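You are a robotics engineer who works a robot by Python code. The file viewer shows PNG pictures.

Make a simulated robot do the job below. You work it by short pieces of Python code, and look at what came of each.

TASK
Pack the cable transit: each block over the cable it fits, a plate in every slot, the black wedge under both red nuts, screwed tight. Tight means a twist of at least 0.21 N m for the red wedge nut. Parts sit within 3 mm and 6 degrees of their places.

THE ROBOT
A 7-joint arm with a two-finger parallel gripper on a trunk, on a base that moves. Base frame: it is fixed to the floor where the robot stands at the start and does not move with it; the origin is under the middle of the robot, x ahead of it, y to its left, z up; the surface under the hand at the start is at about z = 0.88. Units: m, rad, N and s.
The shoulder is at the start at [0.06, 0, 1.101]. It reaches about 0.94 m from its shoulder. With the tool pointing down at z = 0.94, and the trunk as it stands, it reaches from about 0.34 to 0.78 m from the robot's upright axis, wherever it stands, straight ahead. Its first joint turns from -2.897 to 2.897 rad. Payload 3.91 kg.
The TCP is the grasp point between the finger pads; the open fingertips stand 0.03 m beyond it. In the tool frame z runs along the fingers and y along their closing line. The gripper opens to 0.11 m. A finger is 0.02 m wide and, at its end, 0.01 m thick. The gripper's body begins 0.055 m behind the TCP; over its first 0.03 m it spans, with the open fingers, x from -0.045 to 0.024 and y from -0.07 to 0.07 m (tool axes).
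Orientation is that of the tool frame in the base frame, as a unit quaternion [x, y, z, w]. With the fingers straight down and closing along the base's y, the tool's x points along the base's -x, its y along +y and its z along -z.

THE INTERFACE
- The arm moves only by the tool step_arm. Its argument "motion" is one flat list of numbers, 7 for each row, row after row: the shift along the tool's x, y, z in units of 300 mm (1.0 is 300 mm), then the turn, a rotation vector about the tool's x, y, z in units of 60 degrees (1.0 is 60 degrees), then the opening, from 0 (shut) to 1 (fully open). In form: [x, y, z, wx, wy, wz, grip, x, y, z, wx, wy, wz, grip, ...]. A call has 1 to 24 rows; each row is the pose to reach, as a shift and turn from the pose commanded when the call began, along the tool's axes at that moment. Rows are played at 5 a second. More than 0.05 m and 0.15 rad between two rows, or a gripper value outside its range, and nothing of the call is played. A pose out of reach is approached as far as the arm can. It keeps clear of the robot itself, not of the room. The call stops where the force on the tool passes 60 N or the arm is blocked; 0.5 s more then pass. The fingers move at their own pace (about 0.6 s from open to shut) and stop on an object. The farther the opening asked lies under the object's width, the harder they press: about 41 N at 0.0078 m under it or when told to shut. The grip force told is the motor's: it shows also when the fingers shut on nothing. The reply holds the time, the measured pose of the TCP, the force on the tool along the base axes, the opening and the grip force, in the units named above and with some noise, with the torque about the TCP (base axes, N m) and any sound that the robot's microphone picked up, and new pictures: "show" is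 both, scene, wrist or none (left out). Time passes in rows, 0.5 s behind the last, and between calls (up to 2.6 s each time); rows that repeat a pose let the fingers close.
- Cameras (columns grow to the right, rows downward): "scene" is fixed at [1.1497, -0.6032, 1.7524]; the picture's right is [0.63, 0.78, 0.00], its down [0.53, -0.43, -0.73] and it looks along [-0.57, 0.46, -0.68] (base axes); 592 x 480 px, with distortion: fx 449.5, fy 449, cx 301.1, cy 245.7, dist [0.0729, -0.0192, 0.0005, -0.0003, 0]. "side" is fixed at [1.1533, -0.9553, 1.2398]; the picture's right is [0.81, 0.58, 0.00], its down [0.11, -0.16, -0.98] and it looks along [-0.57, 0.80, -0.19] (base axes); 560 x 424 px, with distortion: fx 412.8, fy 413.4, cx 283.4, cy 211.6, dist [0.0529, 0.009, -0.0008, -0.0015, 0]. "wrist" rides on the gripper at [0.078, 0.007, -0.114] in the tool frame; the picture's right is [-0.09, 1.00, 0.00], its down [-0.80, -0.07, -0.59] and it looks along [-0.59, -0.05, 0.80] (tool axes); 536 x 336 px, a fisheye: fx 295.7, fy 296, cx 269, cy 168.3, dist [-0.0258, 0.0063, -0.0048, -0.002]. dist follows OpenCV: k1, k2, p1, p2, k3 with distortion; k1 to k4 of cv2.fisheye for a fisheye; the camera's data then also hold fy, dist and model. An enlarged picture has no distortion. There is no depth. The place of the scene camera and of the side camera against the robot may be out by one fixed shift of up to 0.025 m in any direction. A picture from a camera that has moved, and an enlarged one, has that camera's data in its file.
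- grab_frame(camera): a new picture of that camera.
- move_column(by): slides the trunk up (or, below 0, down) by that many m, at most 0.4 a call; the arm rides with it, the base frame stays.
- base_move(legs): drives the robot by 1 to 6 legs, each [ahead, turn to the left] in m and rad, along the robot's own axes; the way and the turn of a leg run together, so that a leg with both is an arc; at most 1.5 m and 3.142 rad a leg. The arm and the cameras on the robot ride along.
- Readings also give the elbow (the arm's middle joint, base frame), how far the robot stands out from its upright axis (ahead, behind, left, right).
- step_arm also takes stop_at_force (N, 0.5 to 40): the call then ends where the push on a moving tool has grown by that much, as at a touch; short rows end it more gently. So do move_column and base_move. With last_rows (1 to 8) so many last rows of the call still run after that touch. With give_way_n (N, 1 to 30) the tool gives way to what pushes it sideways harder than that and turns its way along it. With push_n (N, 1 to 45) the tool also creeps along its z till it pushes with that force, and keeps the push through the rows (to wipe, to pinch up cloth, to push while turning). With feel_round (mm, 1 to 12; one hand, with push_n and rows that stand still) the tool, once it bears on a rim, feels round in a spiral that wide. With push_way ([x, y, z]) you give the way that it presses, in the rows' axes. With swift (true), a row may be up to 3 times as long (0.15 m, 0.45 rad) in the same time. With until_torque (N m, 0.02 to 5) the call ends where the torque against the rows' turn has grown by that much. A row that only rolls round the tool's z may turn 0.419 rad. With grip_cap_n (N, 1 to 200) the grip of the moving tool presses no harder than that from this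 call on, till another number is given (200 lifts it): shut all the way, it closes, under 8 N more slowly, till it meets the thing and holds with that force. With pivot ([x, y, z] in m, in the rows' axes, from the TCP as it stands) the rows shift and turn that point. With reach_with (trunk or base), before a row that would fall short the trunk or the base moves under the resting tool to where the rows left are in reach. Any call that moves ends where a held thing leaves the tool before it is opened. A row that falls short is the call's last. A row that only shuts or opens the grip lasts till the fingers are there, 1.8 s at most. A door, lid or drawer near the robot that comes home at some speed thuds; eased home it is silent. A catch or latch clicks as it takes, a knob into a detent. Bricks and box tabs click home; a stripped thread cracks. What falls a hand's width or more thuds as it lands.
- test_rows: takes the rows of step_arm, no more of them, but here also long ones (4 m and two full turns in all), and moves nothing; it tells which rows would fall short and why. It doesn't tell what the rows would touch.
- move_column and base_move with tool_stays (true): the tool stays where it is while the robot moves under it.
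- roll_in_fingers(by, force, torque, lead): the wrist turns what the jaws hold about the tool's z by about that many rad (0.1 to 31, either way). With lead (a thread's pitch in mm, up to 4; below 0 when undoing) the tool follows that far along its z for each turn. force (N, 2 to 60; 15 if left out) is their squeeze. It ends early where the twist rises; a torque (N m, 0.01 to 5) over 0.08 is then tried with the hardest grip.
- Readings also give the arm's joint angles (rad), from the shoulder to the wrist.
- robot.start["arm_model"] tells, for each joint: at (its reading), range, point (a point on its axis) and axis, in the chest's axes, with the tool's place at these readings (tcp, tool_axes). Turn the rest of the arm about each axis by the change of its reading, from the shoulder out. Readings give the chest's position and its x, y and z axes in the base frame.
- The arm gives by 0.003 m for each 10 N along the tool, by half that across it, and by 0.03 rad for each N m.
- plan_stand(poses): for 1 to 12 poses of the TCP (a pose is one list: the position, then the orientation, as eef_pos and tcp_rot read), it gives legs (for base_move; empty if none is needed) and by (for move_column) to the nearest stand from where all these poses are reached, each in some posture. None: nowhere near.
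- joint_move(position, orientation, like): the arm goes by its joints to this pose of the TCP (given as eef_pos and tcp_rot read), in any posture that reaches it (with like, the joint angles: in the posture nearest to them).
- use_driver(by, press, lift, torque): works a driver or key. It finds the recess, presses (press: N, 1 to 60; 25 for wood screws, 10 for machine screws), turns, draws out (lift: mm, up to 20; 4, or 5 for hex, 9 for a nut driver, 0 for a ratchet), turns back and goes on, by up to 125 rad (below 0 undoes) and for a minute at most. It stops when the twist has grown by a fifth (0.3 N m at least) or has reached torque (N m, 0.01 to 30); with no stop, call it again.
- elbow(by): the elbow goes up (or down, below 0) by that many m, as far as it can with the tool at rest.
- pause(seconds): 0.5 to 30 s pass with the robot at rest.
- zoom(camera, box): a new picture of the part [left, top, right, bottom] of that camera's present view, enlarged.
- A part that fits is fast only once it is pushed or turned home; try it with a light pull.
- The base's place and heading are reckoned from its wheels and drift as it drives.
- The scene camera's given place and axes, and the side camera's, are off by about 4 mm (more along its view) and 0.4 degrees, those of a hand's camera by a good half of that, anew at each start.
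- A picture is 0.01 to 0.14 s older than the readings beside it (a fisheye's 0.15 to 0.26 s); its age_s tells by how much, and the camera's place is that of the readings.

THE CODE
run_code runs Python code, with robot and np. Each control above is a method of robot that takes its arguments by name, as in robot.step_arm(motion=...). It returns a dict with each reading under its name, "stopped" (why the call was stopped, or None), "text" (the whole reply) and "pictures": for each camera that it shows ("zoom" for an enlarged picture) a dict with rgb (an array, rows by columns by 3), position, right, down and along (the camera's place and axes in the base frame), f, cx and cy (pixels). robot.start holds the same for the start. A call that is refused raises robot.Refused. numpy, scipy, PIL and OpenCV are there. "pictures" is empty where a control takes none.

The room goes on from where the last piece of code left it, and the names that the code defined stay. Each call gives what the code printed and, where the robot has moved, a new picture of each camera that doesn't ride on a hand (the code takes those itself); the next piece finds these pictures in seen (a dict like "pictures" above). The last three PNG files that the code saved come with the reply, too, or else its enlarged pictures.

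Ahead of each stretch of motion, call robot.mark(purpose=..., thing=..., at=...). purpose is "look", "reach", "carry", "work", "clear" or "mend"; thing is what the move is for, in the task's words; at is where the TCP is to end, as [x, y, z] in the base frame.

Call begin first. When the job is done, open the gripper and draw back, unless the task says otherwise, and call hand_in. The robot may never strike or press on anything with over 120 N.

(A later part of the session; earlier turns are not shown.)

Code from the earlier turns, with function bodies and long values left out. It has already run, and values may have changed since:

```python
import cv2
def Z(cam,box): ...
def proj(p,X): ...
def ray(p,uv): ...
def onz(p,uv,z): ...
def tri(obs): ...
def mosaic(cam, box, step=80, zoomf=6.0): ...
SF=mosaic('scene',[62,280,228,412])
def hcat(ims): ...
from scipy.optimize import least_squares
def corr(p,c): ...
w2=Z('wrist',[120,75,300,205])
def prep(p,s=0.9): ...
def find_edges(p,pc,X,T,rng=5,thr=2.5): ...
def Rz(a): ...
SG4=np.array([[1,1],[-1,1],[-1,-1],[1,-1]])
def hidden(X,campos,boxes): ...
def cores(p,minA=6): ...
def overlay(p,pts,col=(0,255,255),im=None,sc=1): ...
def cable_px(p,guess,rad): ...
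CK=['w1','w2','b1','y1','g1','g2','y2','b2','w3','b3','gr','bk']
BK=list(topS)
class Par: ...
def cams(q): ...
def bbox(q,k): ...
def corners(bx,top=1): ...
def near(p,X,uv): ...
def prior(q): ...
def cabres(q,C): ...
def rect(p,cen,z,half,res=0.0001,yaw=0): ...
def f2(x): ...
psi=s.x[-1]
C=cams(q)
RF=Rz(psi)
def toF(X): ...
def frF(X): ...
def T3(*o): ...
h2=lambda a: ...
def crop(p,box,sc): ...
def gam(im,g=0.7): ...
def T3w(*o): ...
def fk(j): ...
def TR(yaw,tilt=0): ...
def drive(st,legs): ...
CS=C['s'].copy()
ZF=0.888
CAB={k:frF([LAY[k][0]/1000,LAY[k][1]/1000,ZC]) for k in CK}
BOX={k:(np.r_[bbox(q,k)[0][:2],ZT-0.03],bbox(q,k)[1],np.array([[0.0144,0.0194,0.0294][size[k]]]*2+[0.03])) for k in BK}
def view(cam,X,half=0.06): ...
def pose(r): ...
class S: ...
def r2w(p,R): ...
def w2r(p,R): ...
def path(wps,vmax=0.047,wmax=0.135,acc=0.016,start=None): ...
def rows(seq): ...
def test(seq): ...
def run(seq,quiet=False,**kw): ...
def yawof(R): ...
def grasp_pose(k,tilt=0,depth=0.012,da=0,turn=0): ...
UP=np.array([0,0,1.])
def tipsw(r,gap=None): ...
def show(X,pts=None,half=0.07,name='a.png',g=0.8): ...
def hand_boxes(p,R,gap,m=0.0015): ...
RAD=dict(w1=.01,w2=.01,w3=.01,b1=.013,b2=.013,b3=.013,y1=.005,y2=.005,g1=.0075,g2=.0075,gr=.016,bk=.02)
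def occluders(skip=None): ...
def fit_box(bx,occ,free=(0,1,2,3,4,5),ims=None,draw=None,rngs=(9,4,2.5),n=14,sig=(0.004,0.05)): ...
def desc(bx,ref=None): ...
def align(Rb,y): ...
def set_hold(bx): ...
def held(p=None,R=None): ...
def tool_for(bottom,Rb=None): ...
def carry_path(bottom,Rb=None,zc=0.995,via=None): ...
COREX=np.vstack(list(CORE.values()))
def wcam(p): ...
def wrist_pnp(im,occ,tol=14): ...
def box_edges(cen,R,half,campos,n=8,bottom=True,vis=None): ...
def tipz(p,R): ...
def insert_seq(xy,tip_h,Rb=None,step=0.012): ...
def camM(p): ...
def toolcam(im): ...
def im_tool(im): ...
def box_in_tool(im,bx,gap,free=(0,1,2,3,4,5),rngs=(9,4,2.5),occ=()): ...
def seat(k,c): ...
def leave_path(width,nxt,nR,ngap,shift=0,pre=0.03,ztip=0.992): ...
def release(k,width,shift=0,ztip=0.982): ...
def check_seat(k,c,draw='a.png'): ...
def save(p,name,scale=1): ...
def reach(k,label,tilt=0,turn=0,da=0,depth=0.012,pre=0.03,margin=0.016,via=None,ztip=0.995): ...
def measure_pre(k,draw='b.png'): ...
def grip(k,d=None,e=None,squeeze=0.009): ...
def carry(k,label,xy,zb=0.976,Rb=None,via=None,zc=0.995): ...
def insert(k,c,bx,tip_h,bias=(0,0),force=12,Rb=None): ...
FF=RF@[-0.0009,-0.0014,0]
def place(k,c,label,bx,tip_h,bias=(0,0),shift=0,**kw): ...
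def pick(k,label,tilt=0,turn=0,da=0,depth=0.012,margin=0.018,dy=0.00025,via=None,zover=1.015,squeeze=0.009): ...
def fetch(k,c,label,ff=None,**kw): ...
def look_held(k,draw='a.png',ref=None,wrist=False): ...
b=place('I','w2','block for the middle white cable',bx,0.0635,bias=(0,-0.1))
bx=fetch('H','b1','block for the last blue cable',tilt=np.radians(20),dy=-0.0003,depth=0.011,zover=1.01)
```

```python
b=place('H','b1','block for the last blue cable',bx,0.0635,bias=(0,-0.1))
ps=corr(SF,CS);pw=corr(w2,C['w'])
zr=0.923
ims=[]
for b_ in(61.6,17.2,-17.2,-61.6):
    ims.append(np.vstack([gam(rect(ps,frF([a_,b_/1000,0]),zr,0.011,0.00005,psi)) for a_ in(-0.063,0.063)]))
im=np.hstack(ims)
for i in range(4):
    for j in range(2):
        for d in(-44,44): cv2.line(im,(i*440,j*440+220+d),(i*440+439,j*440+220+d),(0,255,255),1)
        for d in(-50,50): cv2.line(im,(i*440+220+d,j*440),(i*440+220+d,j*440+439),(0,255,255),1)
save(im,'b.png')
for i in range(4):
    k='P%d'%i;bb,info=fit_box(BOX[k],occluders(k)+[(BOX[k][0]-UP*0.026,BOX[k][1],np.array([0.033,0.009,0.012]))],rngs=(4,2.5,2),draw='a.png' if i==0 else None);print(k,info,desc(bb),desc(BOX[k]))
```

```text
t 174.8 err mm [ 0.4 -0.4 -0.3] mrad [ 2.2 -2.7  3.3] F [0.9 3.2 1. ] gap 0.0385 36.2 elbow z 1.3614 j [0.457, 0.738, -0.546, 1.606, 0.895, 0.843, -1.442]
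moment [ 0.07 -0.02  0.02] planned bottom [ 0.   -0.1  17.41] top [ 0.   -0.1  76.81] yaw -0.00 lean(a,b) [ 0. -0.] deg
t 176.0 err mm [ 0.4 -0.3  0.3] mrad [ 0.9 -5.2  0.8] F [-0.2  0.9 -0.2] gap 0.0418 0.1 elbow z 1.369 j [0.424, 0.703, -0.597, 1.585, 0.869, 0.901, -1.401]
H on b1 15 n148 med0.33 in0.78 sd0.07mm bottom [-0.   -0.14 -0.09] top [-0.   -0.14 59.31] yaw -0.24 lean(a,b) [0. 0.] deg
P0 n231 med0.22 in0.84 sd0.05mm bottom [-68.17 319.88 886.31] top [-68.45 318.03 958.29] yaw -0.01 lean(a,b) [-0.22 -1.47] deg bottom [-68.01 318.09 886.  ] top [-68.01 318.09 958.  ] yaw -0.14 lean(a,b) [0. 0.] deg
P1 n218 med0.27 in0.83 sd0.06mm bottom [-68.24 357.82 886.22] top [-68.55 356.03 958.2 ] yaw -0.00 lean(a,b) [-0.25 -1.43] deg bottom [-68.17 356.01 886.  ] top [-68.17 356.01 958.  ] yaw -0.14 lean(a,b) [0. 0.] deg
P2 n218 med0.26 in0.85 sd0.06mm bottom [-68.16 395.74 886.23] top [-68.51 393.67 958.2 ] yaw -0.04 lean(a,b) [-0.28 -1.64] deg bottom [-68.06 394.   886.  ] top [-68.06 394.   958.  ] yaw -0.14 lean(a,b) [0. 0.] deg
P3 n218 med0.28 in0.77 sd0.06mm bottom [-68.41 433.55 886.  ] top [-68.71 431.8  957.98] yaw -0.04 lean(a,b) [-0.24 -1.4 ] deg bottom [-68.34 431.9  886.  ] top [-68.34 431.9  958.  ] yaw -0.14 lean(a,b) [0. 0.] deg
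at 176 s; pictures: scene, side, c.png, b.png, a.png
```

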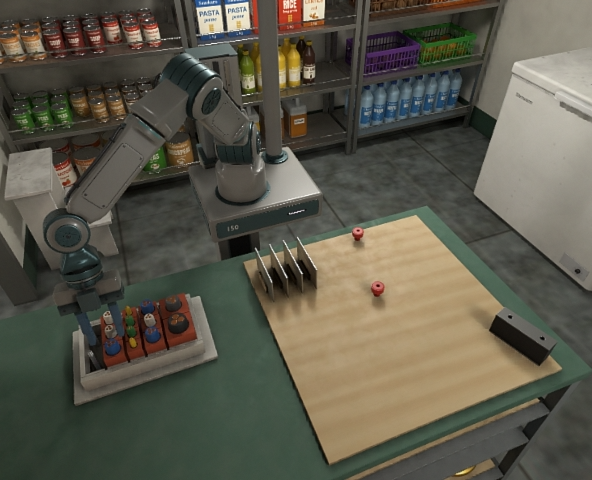

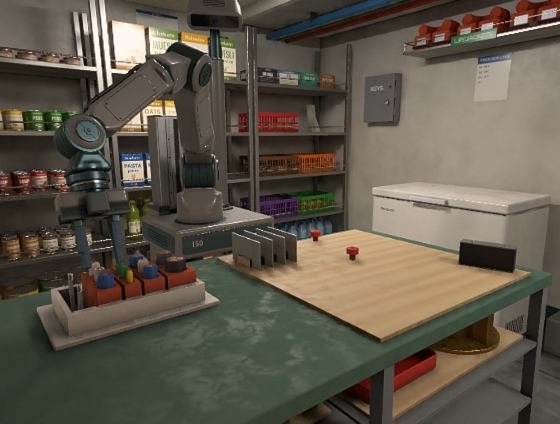

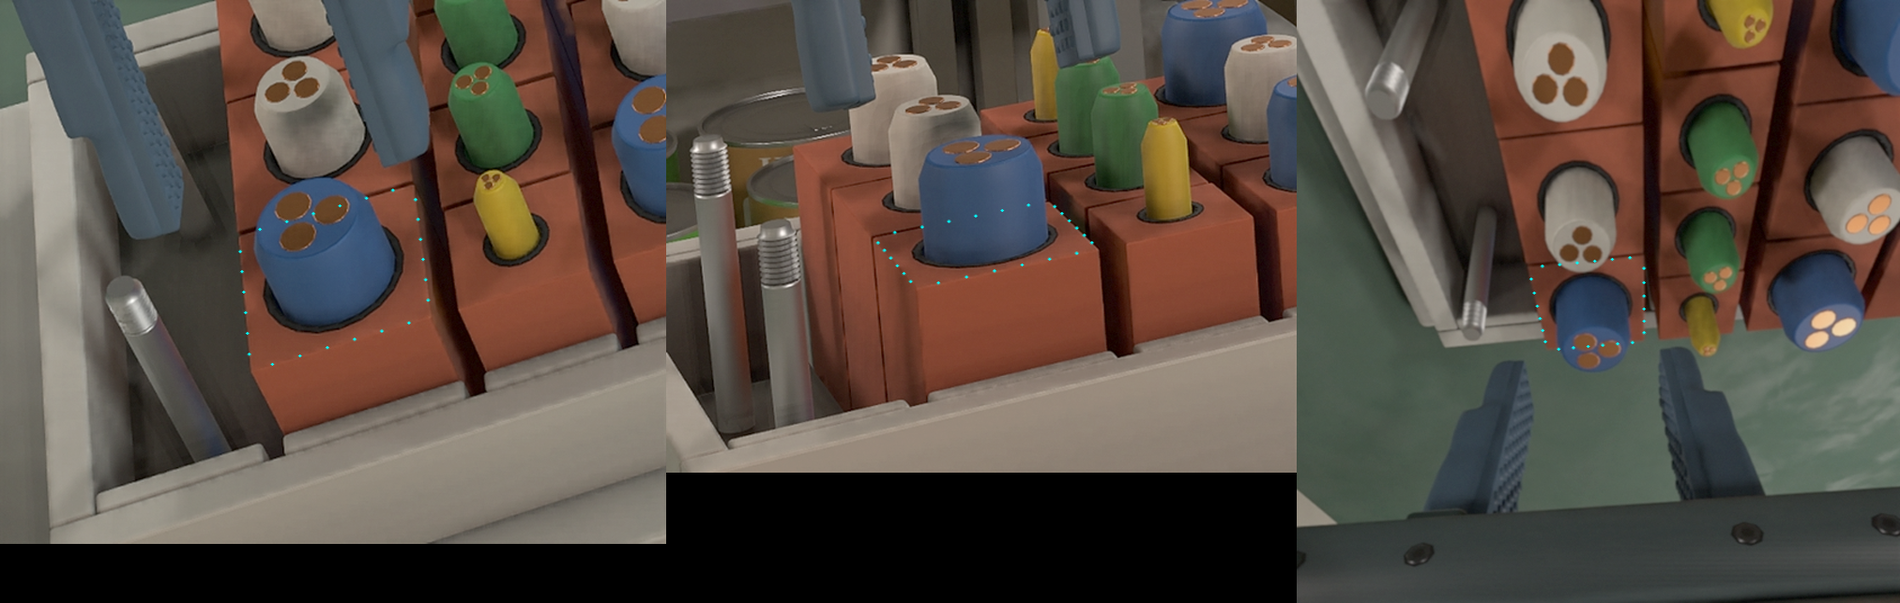

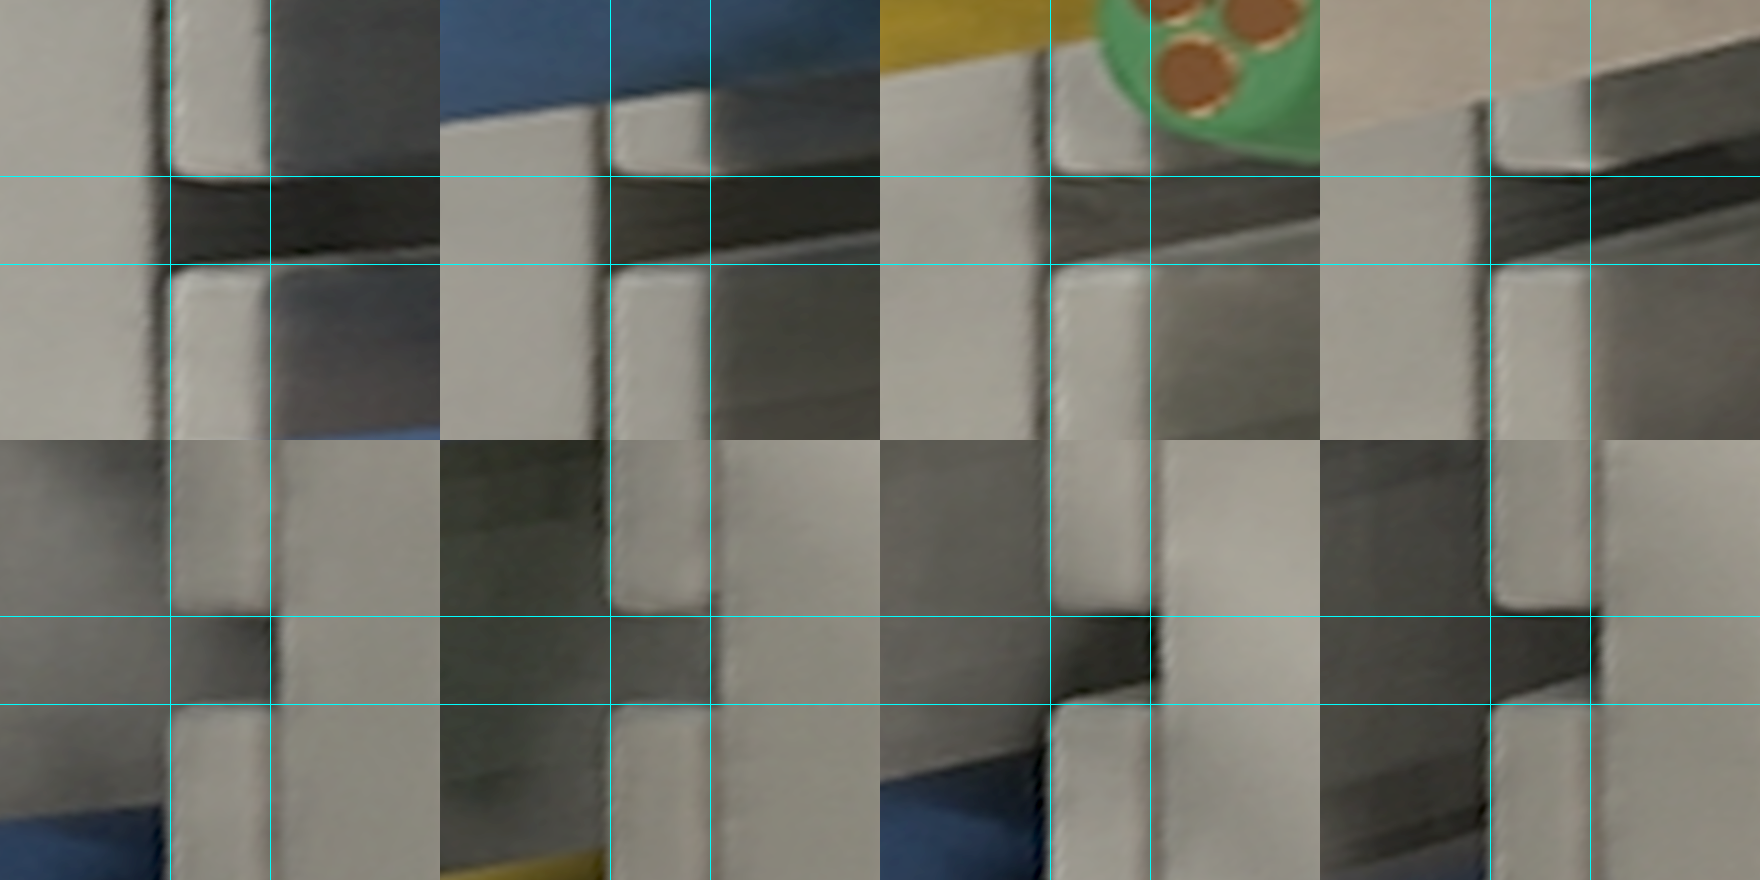

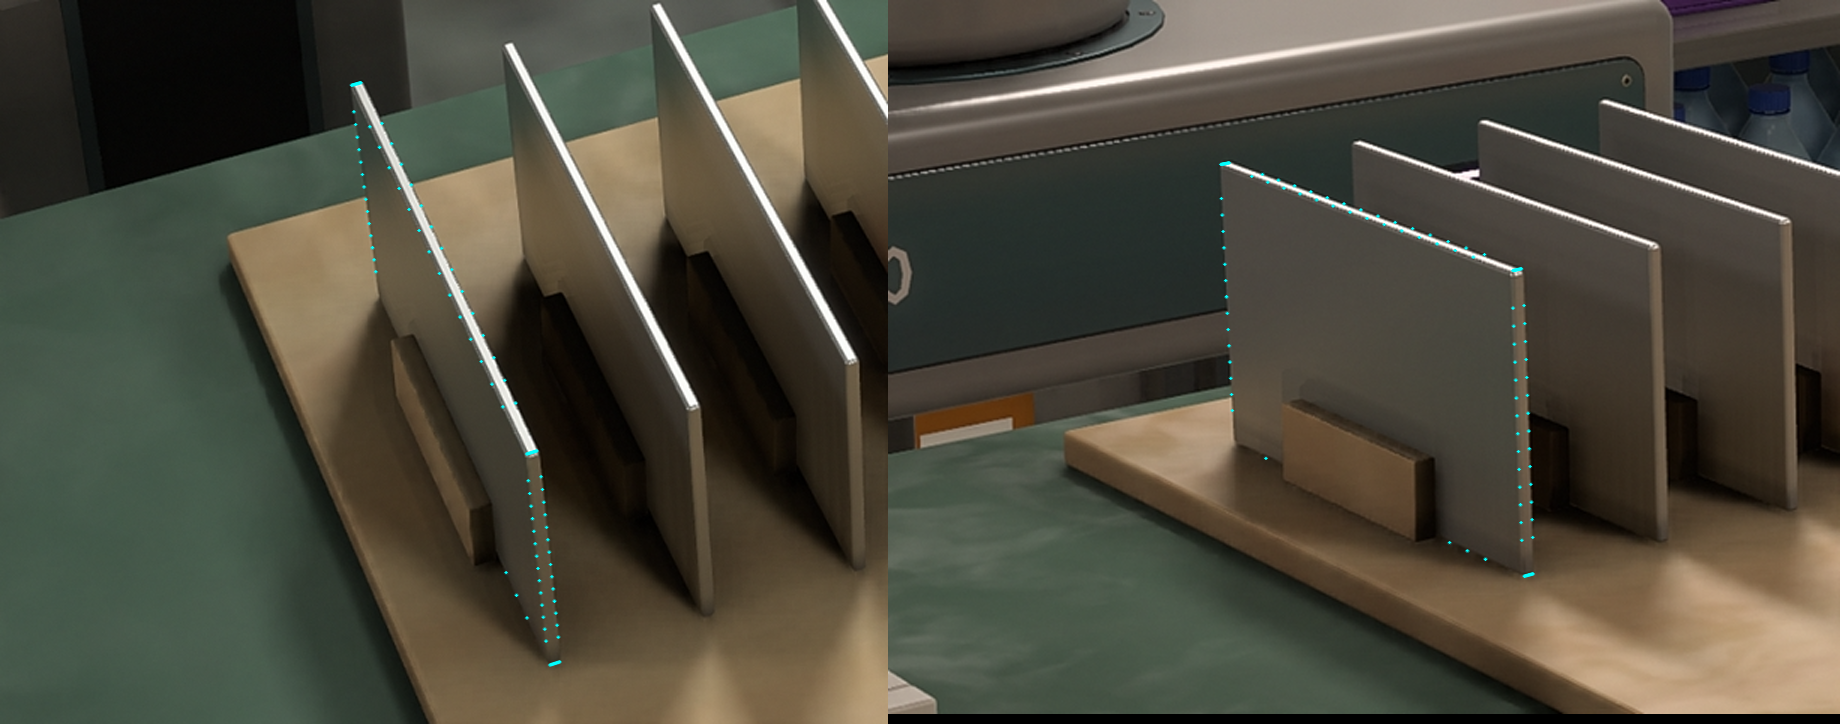

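```python
for i,bb in enumerate([319.6,357.55,395.45,433.3]): BOX['P%d'%i]=(frF([-0.0683,bb/1000,0.9222]),RF,np.array([0.0645,0.0015,0.036]))
SLOT=[0.0616,0.0172,-0.0172,-0.0616]
def fit_plate(k,draw='a.png',ref=None,b0=None,starts=(-2,-1,0,1,2)):
    p,R=r2w(*pose(S.r));b0=held() if b0 is None else b0;hb=hand_boxes(p,R,S.r['finger_gap'])
    occ=[b for j,b in BOX.items() if j!=k]+[(CAB[j]-UP*0.04,RF,np.array([RAD[j]+.001,RAD[j]+.001,0.041])) for j in CK]+hb+[(frF([0.068,0.012,0.9055]),RF,np.array([0.008,0.122,0.018]))]
    ims=[view(cam,b0[0],0.078 if cam=='scene' else 0.055) for cam in('scene','side')];out=[]
    for db_ in starts:
        for dz in(-0.0012,0.0):
            b,info=fit_box((b0[0]+RF[:,1]*db_/1000+UP*dz,b0[1],b0[2]),occ,ims=ims,rngs=(4,2.5,2),n=20)
            n_=int(info.split()[0][1:]);fr=float(info.split()[2][2:]);out.append((n_*fr,b,info))
    out.sort(key=lambda t:-t[0])
    for sc_,b,info in out[:3]:print(k,round(sc_),info,desc(b,ref))
    b,info=fit_box(out[0][1],occ,ims=ims,rngs=(2,),n=20,draw=draw);S.ims=ims;return b
def carry_plate(k,label,slot,ff=FF,zb=0.954):
    t=frF([0,slot,0])+ff;a,b=tool_for(np.r_[t[:2],zb]);z0=held()[0][2]-S.hold[2][2]
    seq=path([(S.p+UP*(1.0-z0),S.R,S.g,0.05),(a+UP*(1.0-zb),b,S.g,0.04),(a+UP*0.019,b,S.g,0)],acc=0.014)+[(a+UP*0.009,b,S.g),(a,b,S.g)]
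    tx=robot.test_rows(motion=rows(seq[:24]))['text'];assert 'every row is in reach' in tx,tx
    robot.mark(purpose='carry',thing=label,at=list(a-UP*0.047));return run(seq)
r=pick('P0','first plate',depth=0.011,margin=0.016,dy=-0.0003,zover=1.01);assert not r['stopped'] and r['finger_force']>20 and 0.001<r['finger_gap']<0.005
r=carry_plate('P0','first plate',SLOT[0])
bx=fit_plate('P0',ref=frF([0,SLOT[0],0]))
save(Z('wrist',[170,0,370,200]),'b.png',1.6)
```

```text
14 rows
t 179.5 err mm [-0.2  0.   1. ] mrad [ 1.7  2.3 -5.2] F [-0.4 -0.2  1.1] gap 0.0029 40.3 elbow z 1.4506 j [-0.534, 0.337, -0.75, 2.316, 0.401, 0.618, -0.52]
t 182.6 err mm [-1.1 -0.2 -0.4] mrad [ 3.4  4.6 -5.2] F [ 0.6  0.1 -2.2] gap 0.0029 40.3 elbow z 1.3982 j [0.054, 0.614, -0.815, 1.696, 0.503, 1.058, -1.031]
P0 170 n213 med0.40 in0.80 sd0.08mm bottom [-0.76  0.53 66.16] top [  0.47   0.31 138.15] yaw -0.09 lean(a,b) [ 0.98 -0.17] deg
P0 168 n210 med0.38 in0.80 sd0.08mm bottom [-0.75  0.52 66.19] top [  0.49   0.32 138.18] yaw -0.09 lean(a,b) [ 0.99 -0.16] deg
P0 166 n202 med0.39 in0.82 sd0.08mm bottom [-0.79  0.57 65.89] top [  0.18   0.33 137.88] yaw -0.09 lean(a,b) [ 0.77 -0.19] deg
at 183 s; pictures: scene, side, a.png, b.png
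```

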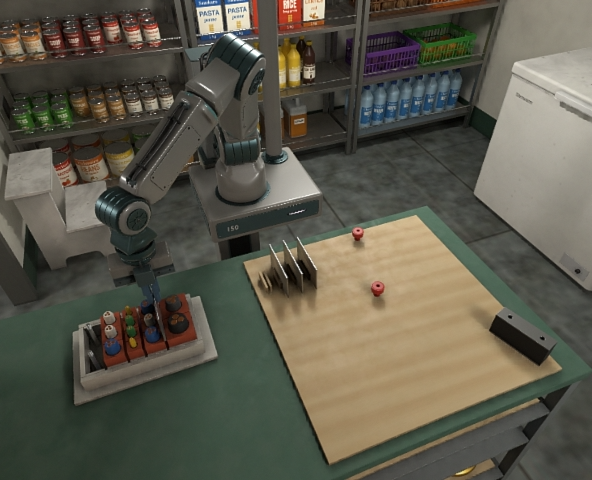

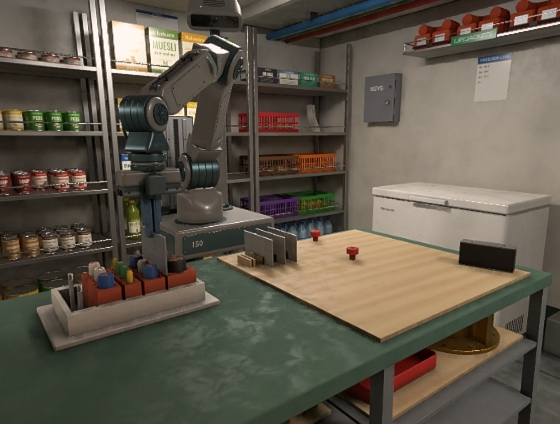

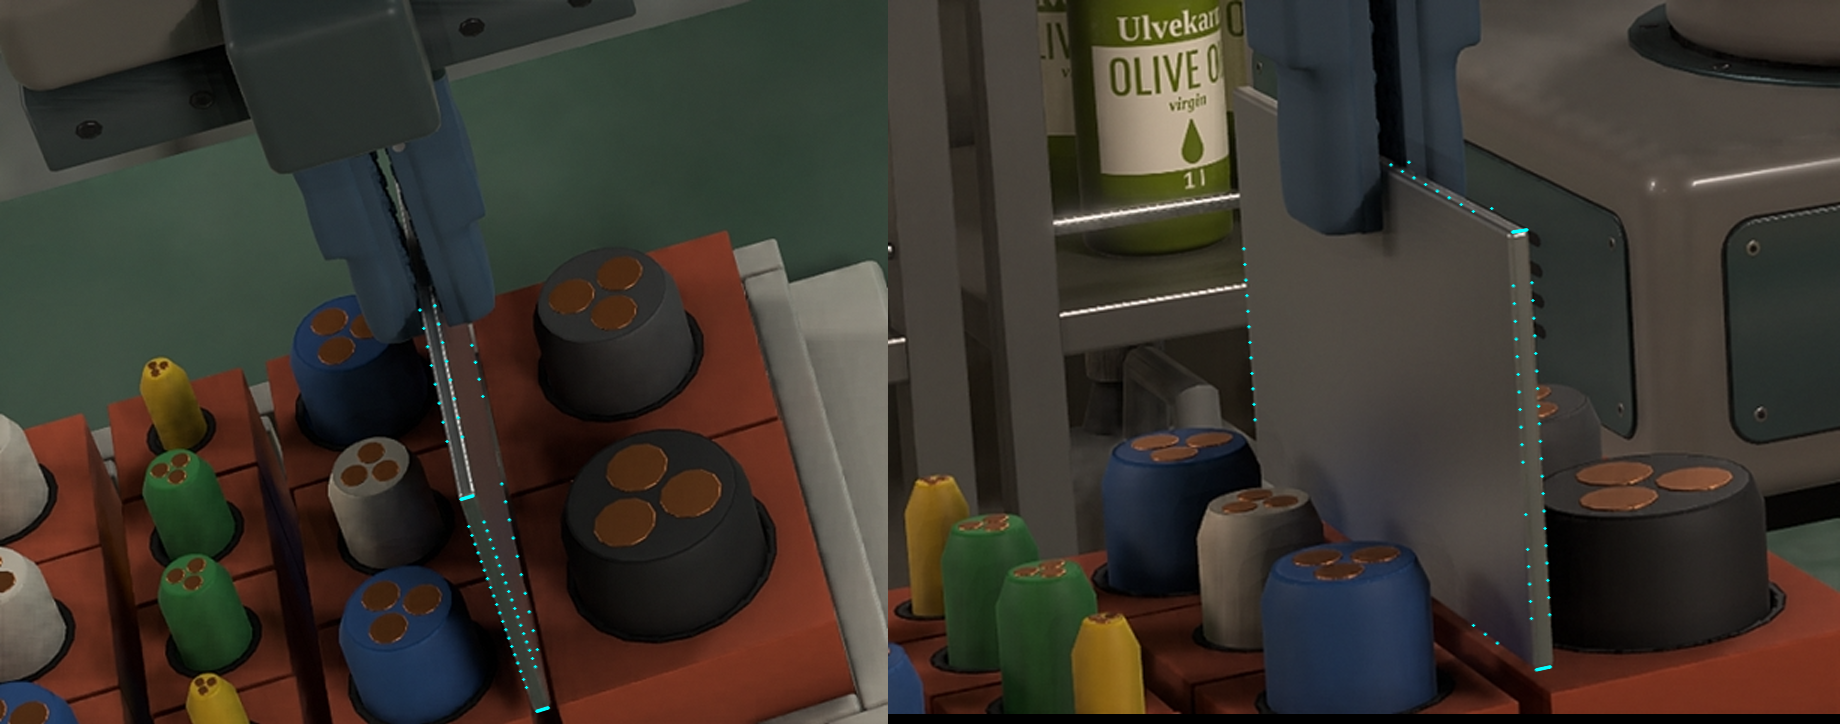

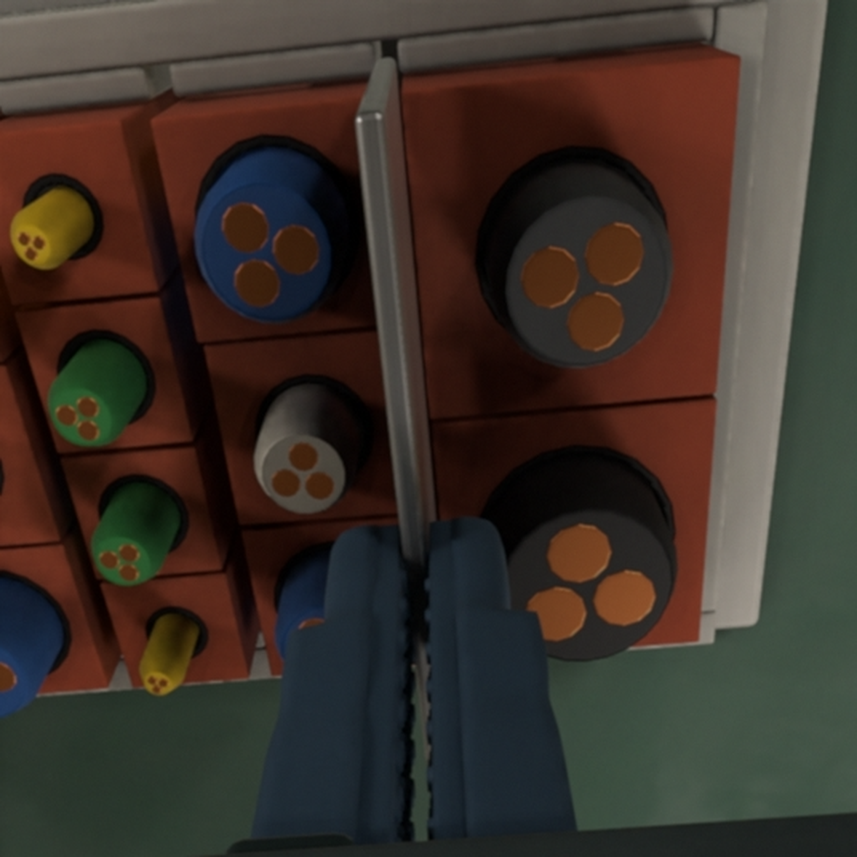

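```python
def wrist_full(im,hb,extra=()):
    pc,x,n_,m_=wrist_pnp(im,hb+list(extra));p0_=wcam(im)
    cabs=[(CAB[j]-UP*0.04,RF,np.array([RAD[j]+.002,RAD[j]+.002,0.041])) for j in CK]
    Xs=[];Ts=[]
    for k in BK:
        X,T,_=box_edges(*BOX[k],None,n=8,vis=[(0,1),(1,2),(2,3),(3,0)]);Xs.append(X);Ts.append(T)
    X=np.vstack(Xs);T=np.vstack(Ts);v=~hidden(X+UP*0.0005,pc['position'],hb+cabs+list(extra)+[b for j,b in BOX.items() if j[0]=='P' or j=='W']);X=X[v];T=T[v]
    cs_=np.array([c for c,a in cores(im,12)]);CX=COREX[~hidden(COREX+UP*0.002,pc['position'],hb+list(extra))]
    for rng in(2.5,1.5):
        pc=corr(p0_,x);e,nn,ok=find_edges(im,pc,X,T,rng=rng);D=np.linalg.norm(proj(pc,CX)[:,None]-cs_[None],axis=2);i=D.argmin(1);okc=D.min(1)<2
        s=least_squares(lambda x:np.r_[((proj(corr(p0_,x),CX[okc])-cs_[i[okc]])/0.3).ravel(),(((proj(corr(p0_,x),X)-e)*nn).sum(1)/0.8)[ok],x[:3]/0.003,x[3:]/0.004],x,loss='cauchy',x_scale=0.001);x=s.x
    return corr(p0_,x),x,(okc.sum(),ok.sum())
def corner_panel(b,ims,name,half=22):
    V=b[0]+(np.array([[-1,0,1],[1,0,1],[1,0,-1],[-1,0,-1]])*b[2])@b[1].T;rows_=[]
    E=[(i,j) for i in range(8) for j in range(i) if (i-j==4) or (i//4==j//4 and (i-j)%2==1)]
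    V8=b[0]+(np.array([[sx,sy,sz] for sz in(1,-1) for sx,sy in SG4])*b[2])@b[1].T
    for im in ims:
        row=[]
        for v in V:
            u=proj(im,v)[0];sc_=7;M=np.array([[sc_,0,-(u[0]-half)*sc_],[0,sc_,-(u[1]-half)*sc_]])
            o=gam(cv2.warpAffine(im['rgb'],M,(2*half*sc_,2*half*sc_),flags=cv2.INTER_CUBIC));U=proj(im,V8)@M[:,:2].T+M[:,2]
            for i,j in E: cv2.line(o,tuple((U[i]*16).astype(int)),tuple((U[j]*16).astype(int)),(0,255,255),1,cv2.LINE_AA,4)
            row.append(o)
        rows_.append(np.hstack(row))
    save(np.vstack(rows_),name)
wv=Z('wrist',[170,0,370,200]);p_,R_=r2w(*im_tool(wv));hb=hand_boxes(p_,R_,0.003)
pc,x,n_=wrist_full(wv,hb,[(bx[0],bx[1],bx[2]+0.001)]);print(x*1000,n_)
ims=[view('scene',bx[0],0.078),view('side',bx[0],0.062),pc]
corner_panel(bx,ims,'a.png')
```

```text
[ 0.8189  1.1866  1.7985  2.2402 -6.7008  2.0086] (np.int64(17), np.int64(153))
at 183 s; pictures: a.png
```

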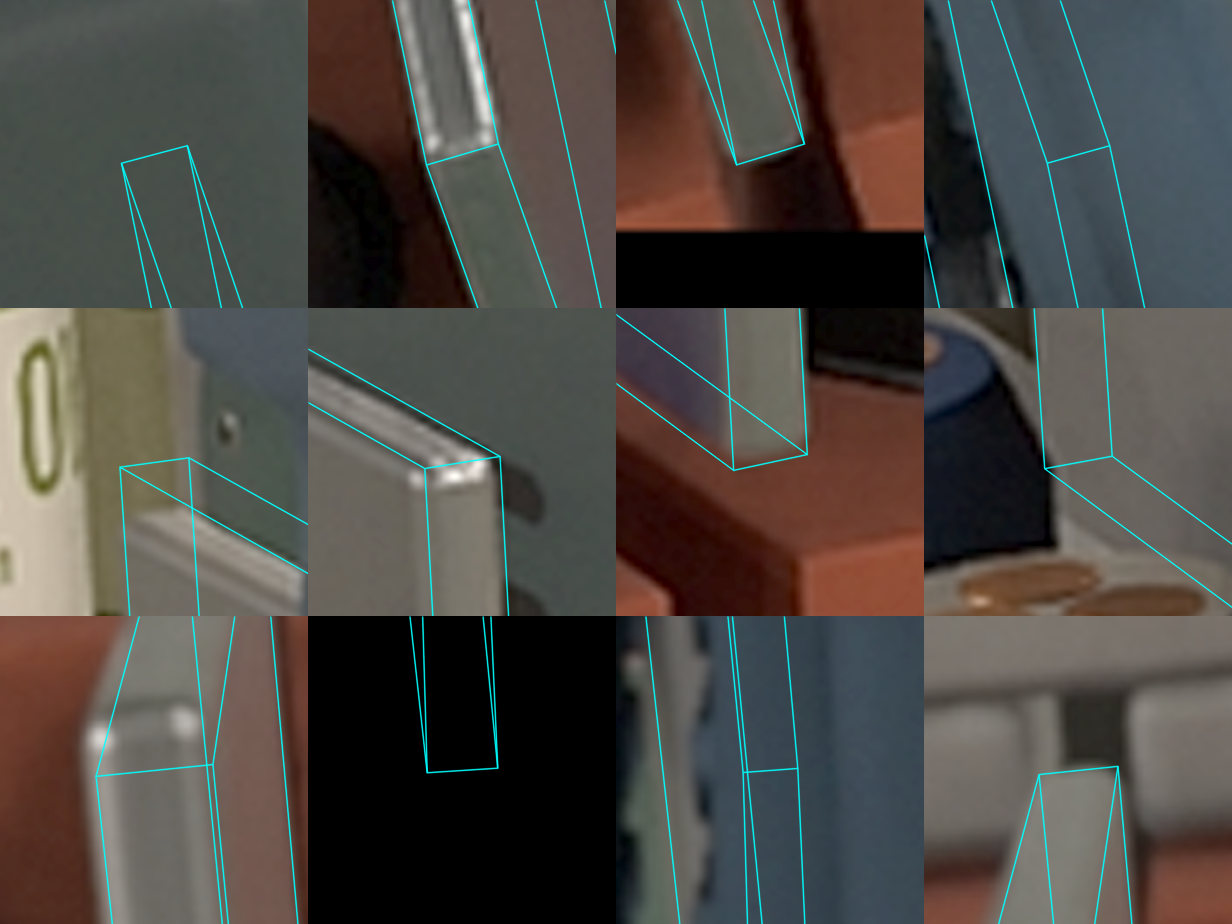

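```python
def fit_plate(k,ref=None,b0=None,starts=(-1.5,-0.5,0.5,1.5),name='a.png'):
    b0=held() if b0 is None else b0;wv=Z('wrist',[170,0,370,200]);p,R=r2w(*im_tool(wv));g=S.r['finger_gap']
    hb=hand_boxes(p,R,g);pc,x,n_=wrist_full(wv,hb,[(b0[0],b0[1],b0[2]+0.002)])
    occ=[b for j,b in BOX.items() if j!=k]+[(CAB[j]-UP*0.04,RF,np.array([RAD[j]+.001,RAD[j]+.001,0.041])) for j in CK]+[(frF([0.068,0.012,0.9055]),RF,np.array([0.008,0.122,0.018]))]
    occ+=[(p+R@[0,s*(g/2+0.0075),-0.012],R,np.array([0.0115,0.0072,0.0445])) for s in(1,-1)]+hb[2:]
    ims=[view('scene',b0[0]-UP*0.005,0.082),view('side',b0[0],0.062),pc];out=[]
    h=b0[2]-[0.0001,0.0001,0.0002]
    for db_ in starts:
        for da,dz in((-1,-1),(-1,0.5),(0.7,-1),(0.7,0.5)):
            b,info=fit_box((b0[0]+RF@[da,db_,dz]/1000,b0[1],h),occ,ims=ims,rngs=(4,2.5),n=20,sig=(0.004,0.0006))
            b,info=fit_box(b,occ,ims=ims,rngs=(2,),n=20,sig=(0.004,0.002))
            n2=int(info.split()[0][1:]);fr=float(info.split()[2][2:]);out.append((n2*fr,b,info))
    out.sort(key=lambda t:-t[0]);print('wrist pnp',n_)
    for sc_,b,info in out[:4]:print(k,round(sc_),info,desc(b,ref))
    b=(out[0][1][0],out[0][1][1],b0[2]);corner_panel(b,ims,name);S.ims=ims;return b
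bx=fit_plate('P0',ref=frF([0,SLOT[0],0]))
```

```text
wrist pnp (np.int64(17), np.int64(153))
P0 200 n322 med0.60 in0.62 sd0.05mm bottom [-0.74  0.7  65.42] top [ -0.54  -0.04 137.02] yaw -0.01 lean(a,b) [ 0.16 -0.59] deg
P0 199 n321 med0.54 in0.62 sd0.04mm bottom [-0.73  0.69 65.33] top [ -0.57   0.1  136.93] yaw 0.03 lean(a,b) [ 0.13 -0.47] deg
P0 198 n264 med0.40 in0.75 sd0.04mm bottom [-0.74  0.69 64.63] top [ -0.46   0.02 136.22] yaw 0.07 lean(a,b) [ 0.23 -0.53] deg
P0 196 n322 med0.54 in0.61 sd0.04mm bottom [-0.73  0.69 65.34] top [ -0.57   0.1  136.93] yaw 0.03 lean(a,b) [ 0.13 -0.48] deg
at 183 s; pictures: a.png
```

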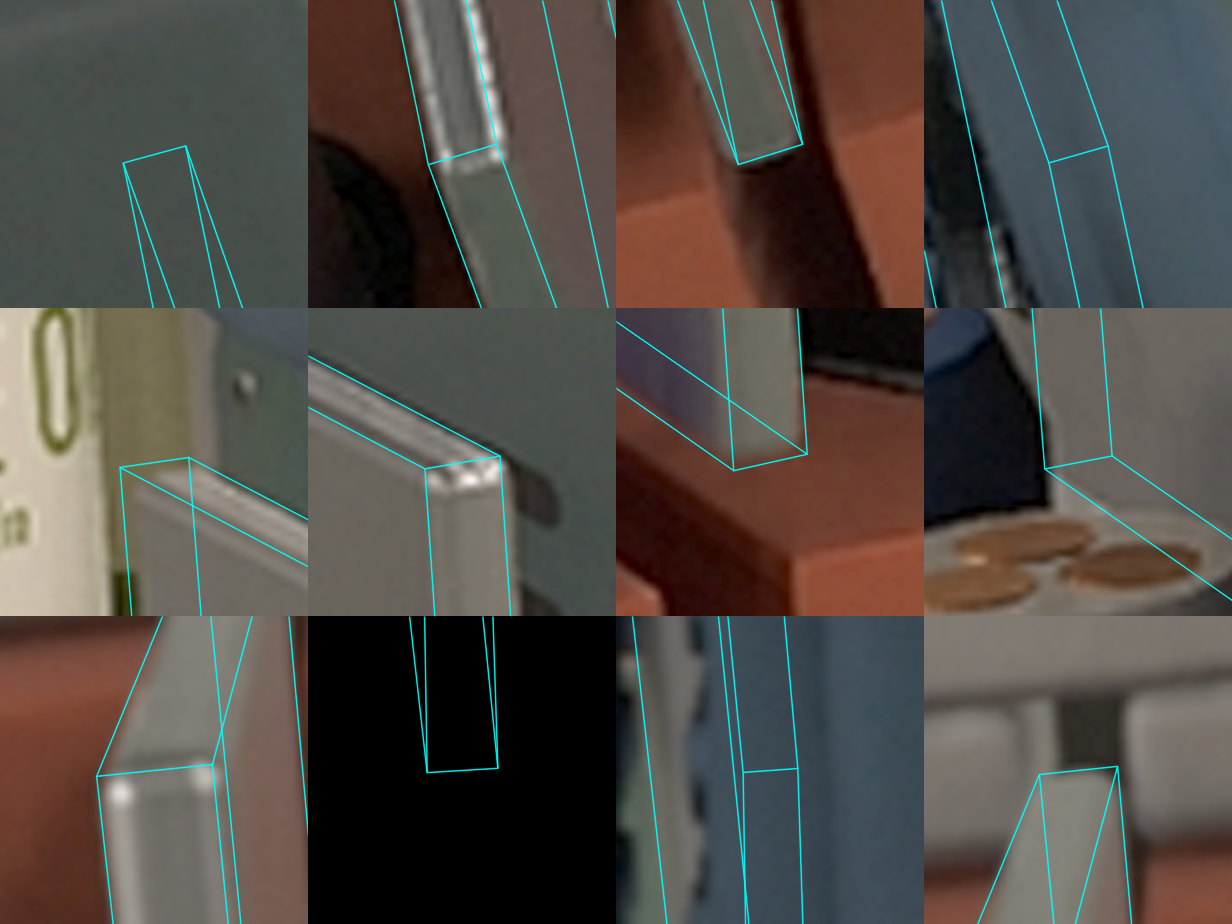

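```python
def temper(b,w=0.5):
    """keep the lower edge's place and the yaw, share the lean between fit and grip"""
    bot=b[0]-b[1][:,2]*b[2][2];z=w*b[1][:,2]+(1-w)*held()[1][:,2];z/=np.linalg.norm(z);x=b[1][:,0]-z*(b[1][:,0]@z);x/=np.linalg.norm(x)
    return bot+z*b[2][2],np.array([x,np.cross(z,x),z]).T,b[2]
def insert_at(xy,bx,tip_h,force=8,step=0.012):
    set_hold(bx);seq=insert_seq(xy,tip_h,step=step)
    r=run(seq,stop_at_force=force);print('moment',(np.array(r['moment'])@RF).round(2),'planned',desc(held(*seq[-1][:2]),xy));return r
b=temper(bx);b=(b[0]-RF[:,1]*0.00007,b[1],b[2]);print(desc(b,frF([0,SLOT[0],0])))
r=insert_at(frF([0,SLOT[0],0]),b,0.080)
show(frF([0.02,SLOT[0],0.94]),None,half=0.06)
save(Z('wrist',[170,0,370,200]),'b.png',1.6)
```

```text
bottom [-0.75  0.64 65.22] top [ -0.64   0.26 137.22] yaw -0.01 lean(a,b) [ 0.08 -0.3 ] deg
t 185.1 err mm [-0.4 -0.9 -0. ] mrad [-0.8  0.5 -3.4] F [ 0.7  1.7 -3.2] gap 0.0029 41.3 elbow z 1.3834 j [0.084, 0.668, -0.761, 1.747, 0.55, 0.946, -1.065]
moment [ 0.01 -0.02  0.05] planned bottom [ 0.    0.   18.23] top [ 0.    0.   90.23] yaw 0.00 lean(a,b) [ 0. -0.] deg
at 185 s; pictures: scene, side, a.png, b.png
```

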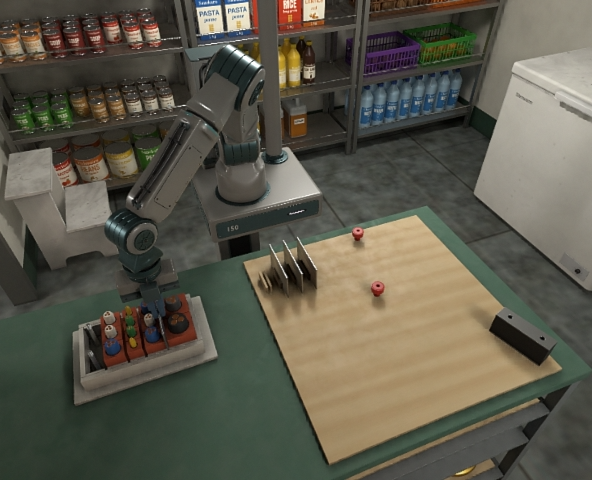

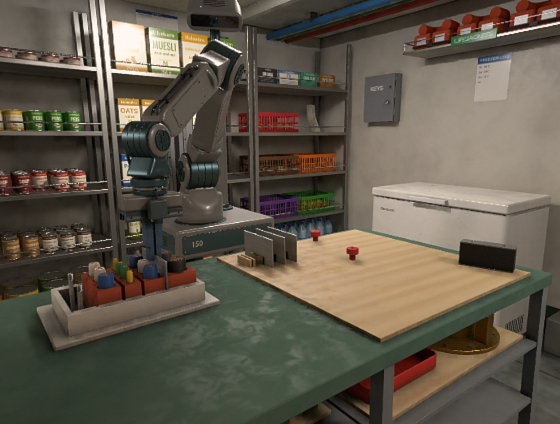

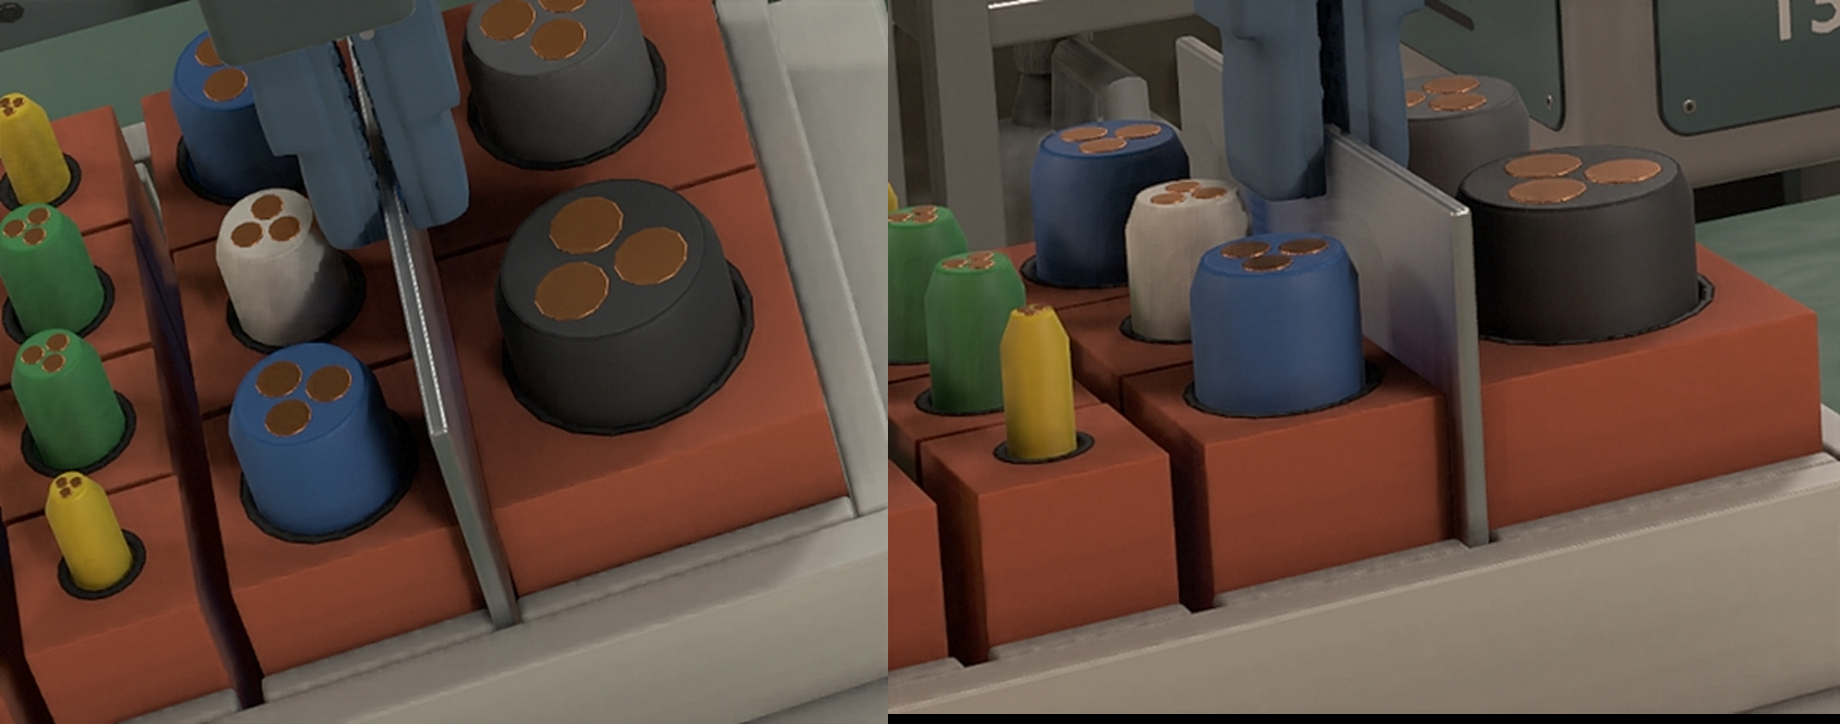

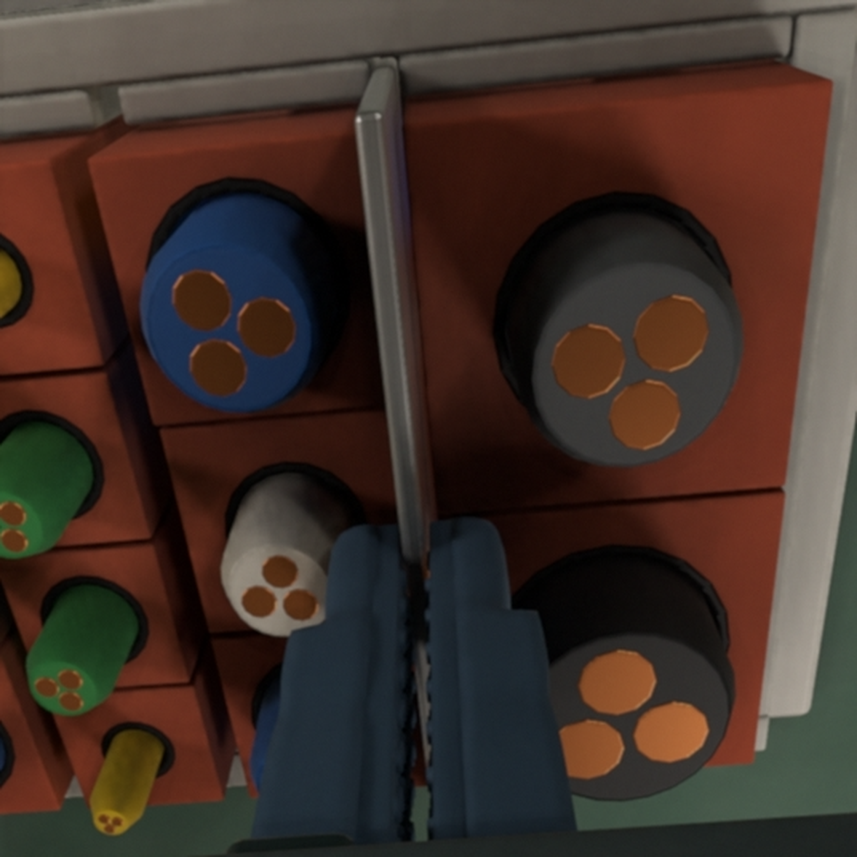

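```python
def check_plate(k,slot,name='c.png'):
    b0=(frF([0,slot,ZF+0.036]),RF,BOX[k][2]);BOX[k]=b0
    ims=[view('scene',b0[0]+UP*0.02,0.075),view('side',b0[0]+UP*0.02,0.05)]
    V=b0[0]+(np.array([[1,0,1]])*b0[2])@RF.T
    p,R=r2w(*pose(S.r));occ=occluders(k)+hand_boxes(p,R,S.g)
    b,info=fit_box(b0,occ,ims=ims,rngs=(4,2.5),n=20,sig=(0.002,0.003));print(k,info,desc(b,frF([0,slot,0])))
    pts=box_edges(*b0,None,n=10,vis=[(0,1),(2,3),(3,0),(0,4),(3,7)])[0]
    save(hcat([overlay(dict(rgb=gam(i['rgb'])),proj(i,pts),sc=1.4) for i in ims]),name);return b
r=release('first plate',0.003,ztip=0.984)
b=check_plate('P0',SLOT[0]);assert abs(b[0][2]-ZF-0.036)<0.0012
r=pick('P1','second plate',depth=0.011,margin=0.016,dy=-0.0003,zover=1.01);assert not r['stopped'] and r['finger_force']>20 and 0.001<r['finger_gap']<0.005
r=carry_plate('P1','second plate',SLOT[1],ff=FF+RF@[0.0006,-0.0004,0])
bx=fit_plate('P1',ref=frF([0,SLOT[1],0]))
```

```text
t 186.2 err mm [0.1 0.5 0.5] mrad [-0.8  0.5 -3.4] F [-0.3 -0.1 -0.3] gap 0.0059 0.0 elbow z 1.3904 j [0.075, 0.646, -0.773, 1.733, 0.527, 0.977, -1.047]
P0 n105 med0.25 in0.73 sd0.12mm bottom [ 0.57 -0.36 -1.11] top [ 0.5  -0.32 70.89] yaw 0.03 lean(a,b) [-0.05  0.03] deg
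13 rows
t 189.5 err mm [-0.1 -1.1  1.1] mrad [ 4.   0.6 -5.2] F [-0.6 -0.7 -0.6] gap 0.0029 41.1 elbow z 1.448 j [-0.691, 0.344, -0.808, 2.328, 0.44, 0.62, -0.45]
t 193.6 err mm [-0.8 -0.2 -0.1] mrad [ 3.7  2.6 -5.2] F [ 0.4 -0.2 -2.4] gap 0.0027 40.4 elbow z 1.3757 j [0.136, 0.696, -0.846, 1.583, 0.564, 1.126, -1.115]
wrist pnp (np.int64(22), np.int64(151))
P1 202 n288 med0.42 in0.70 sd0.04mm bottom [ 0.28  0.42 66.93] top [  0.56  -0.15 138.53] yaw -0.07 lean(a,b) [ 0.23 -0.45] deg
P1 199 n288 med0.41 in0.69 sd0.04mm bottom [ 0.28  0.42 66.94] top [  0.57  -0.15 138.53] yaw -0.07 lean(a,b) [ 0.23 -0.45] deg
P1 198 n287 med0.40 in0.69 sd0.04mm bottom [ 0.28  0.42 66.95] top [  0.58  -0.18 138.55] yaw -0.08 lean(a,b) [ 0.24 -0.48] deg
P1 185 n289 med0.39 in0.64 sd0.03mm bottom [ 0.3   0.37 66.21] top [  0.68  -0.25 137.81] yaw -0.10 lean(a,b) [ 0.3  -0.49] deg
at 194 s; pictures: scene, side, c.png, a.png
```

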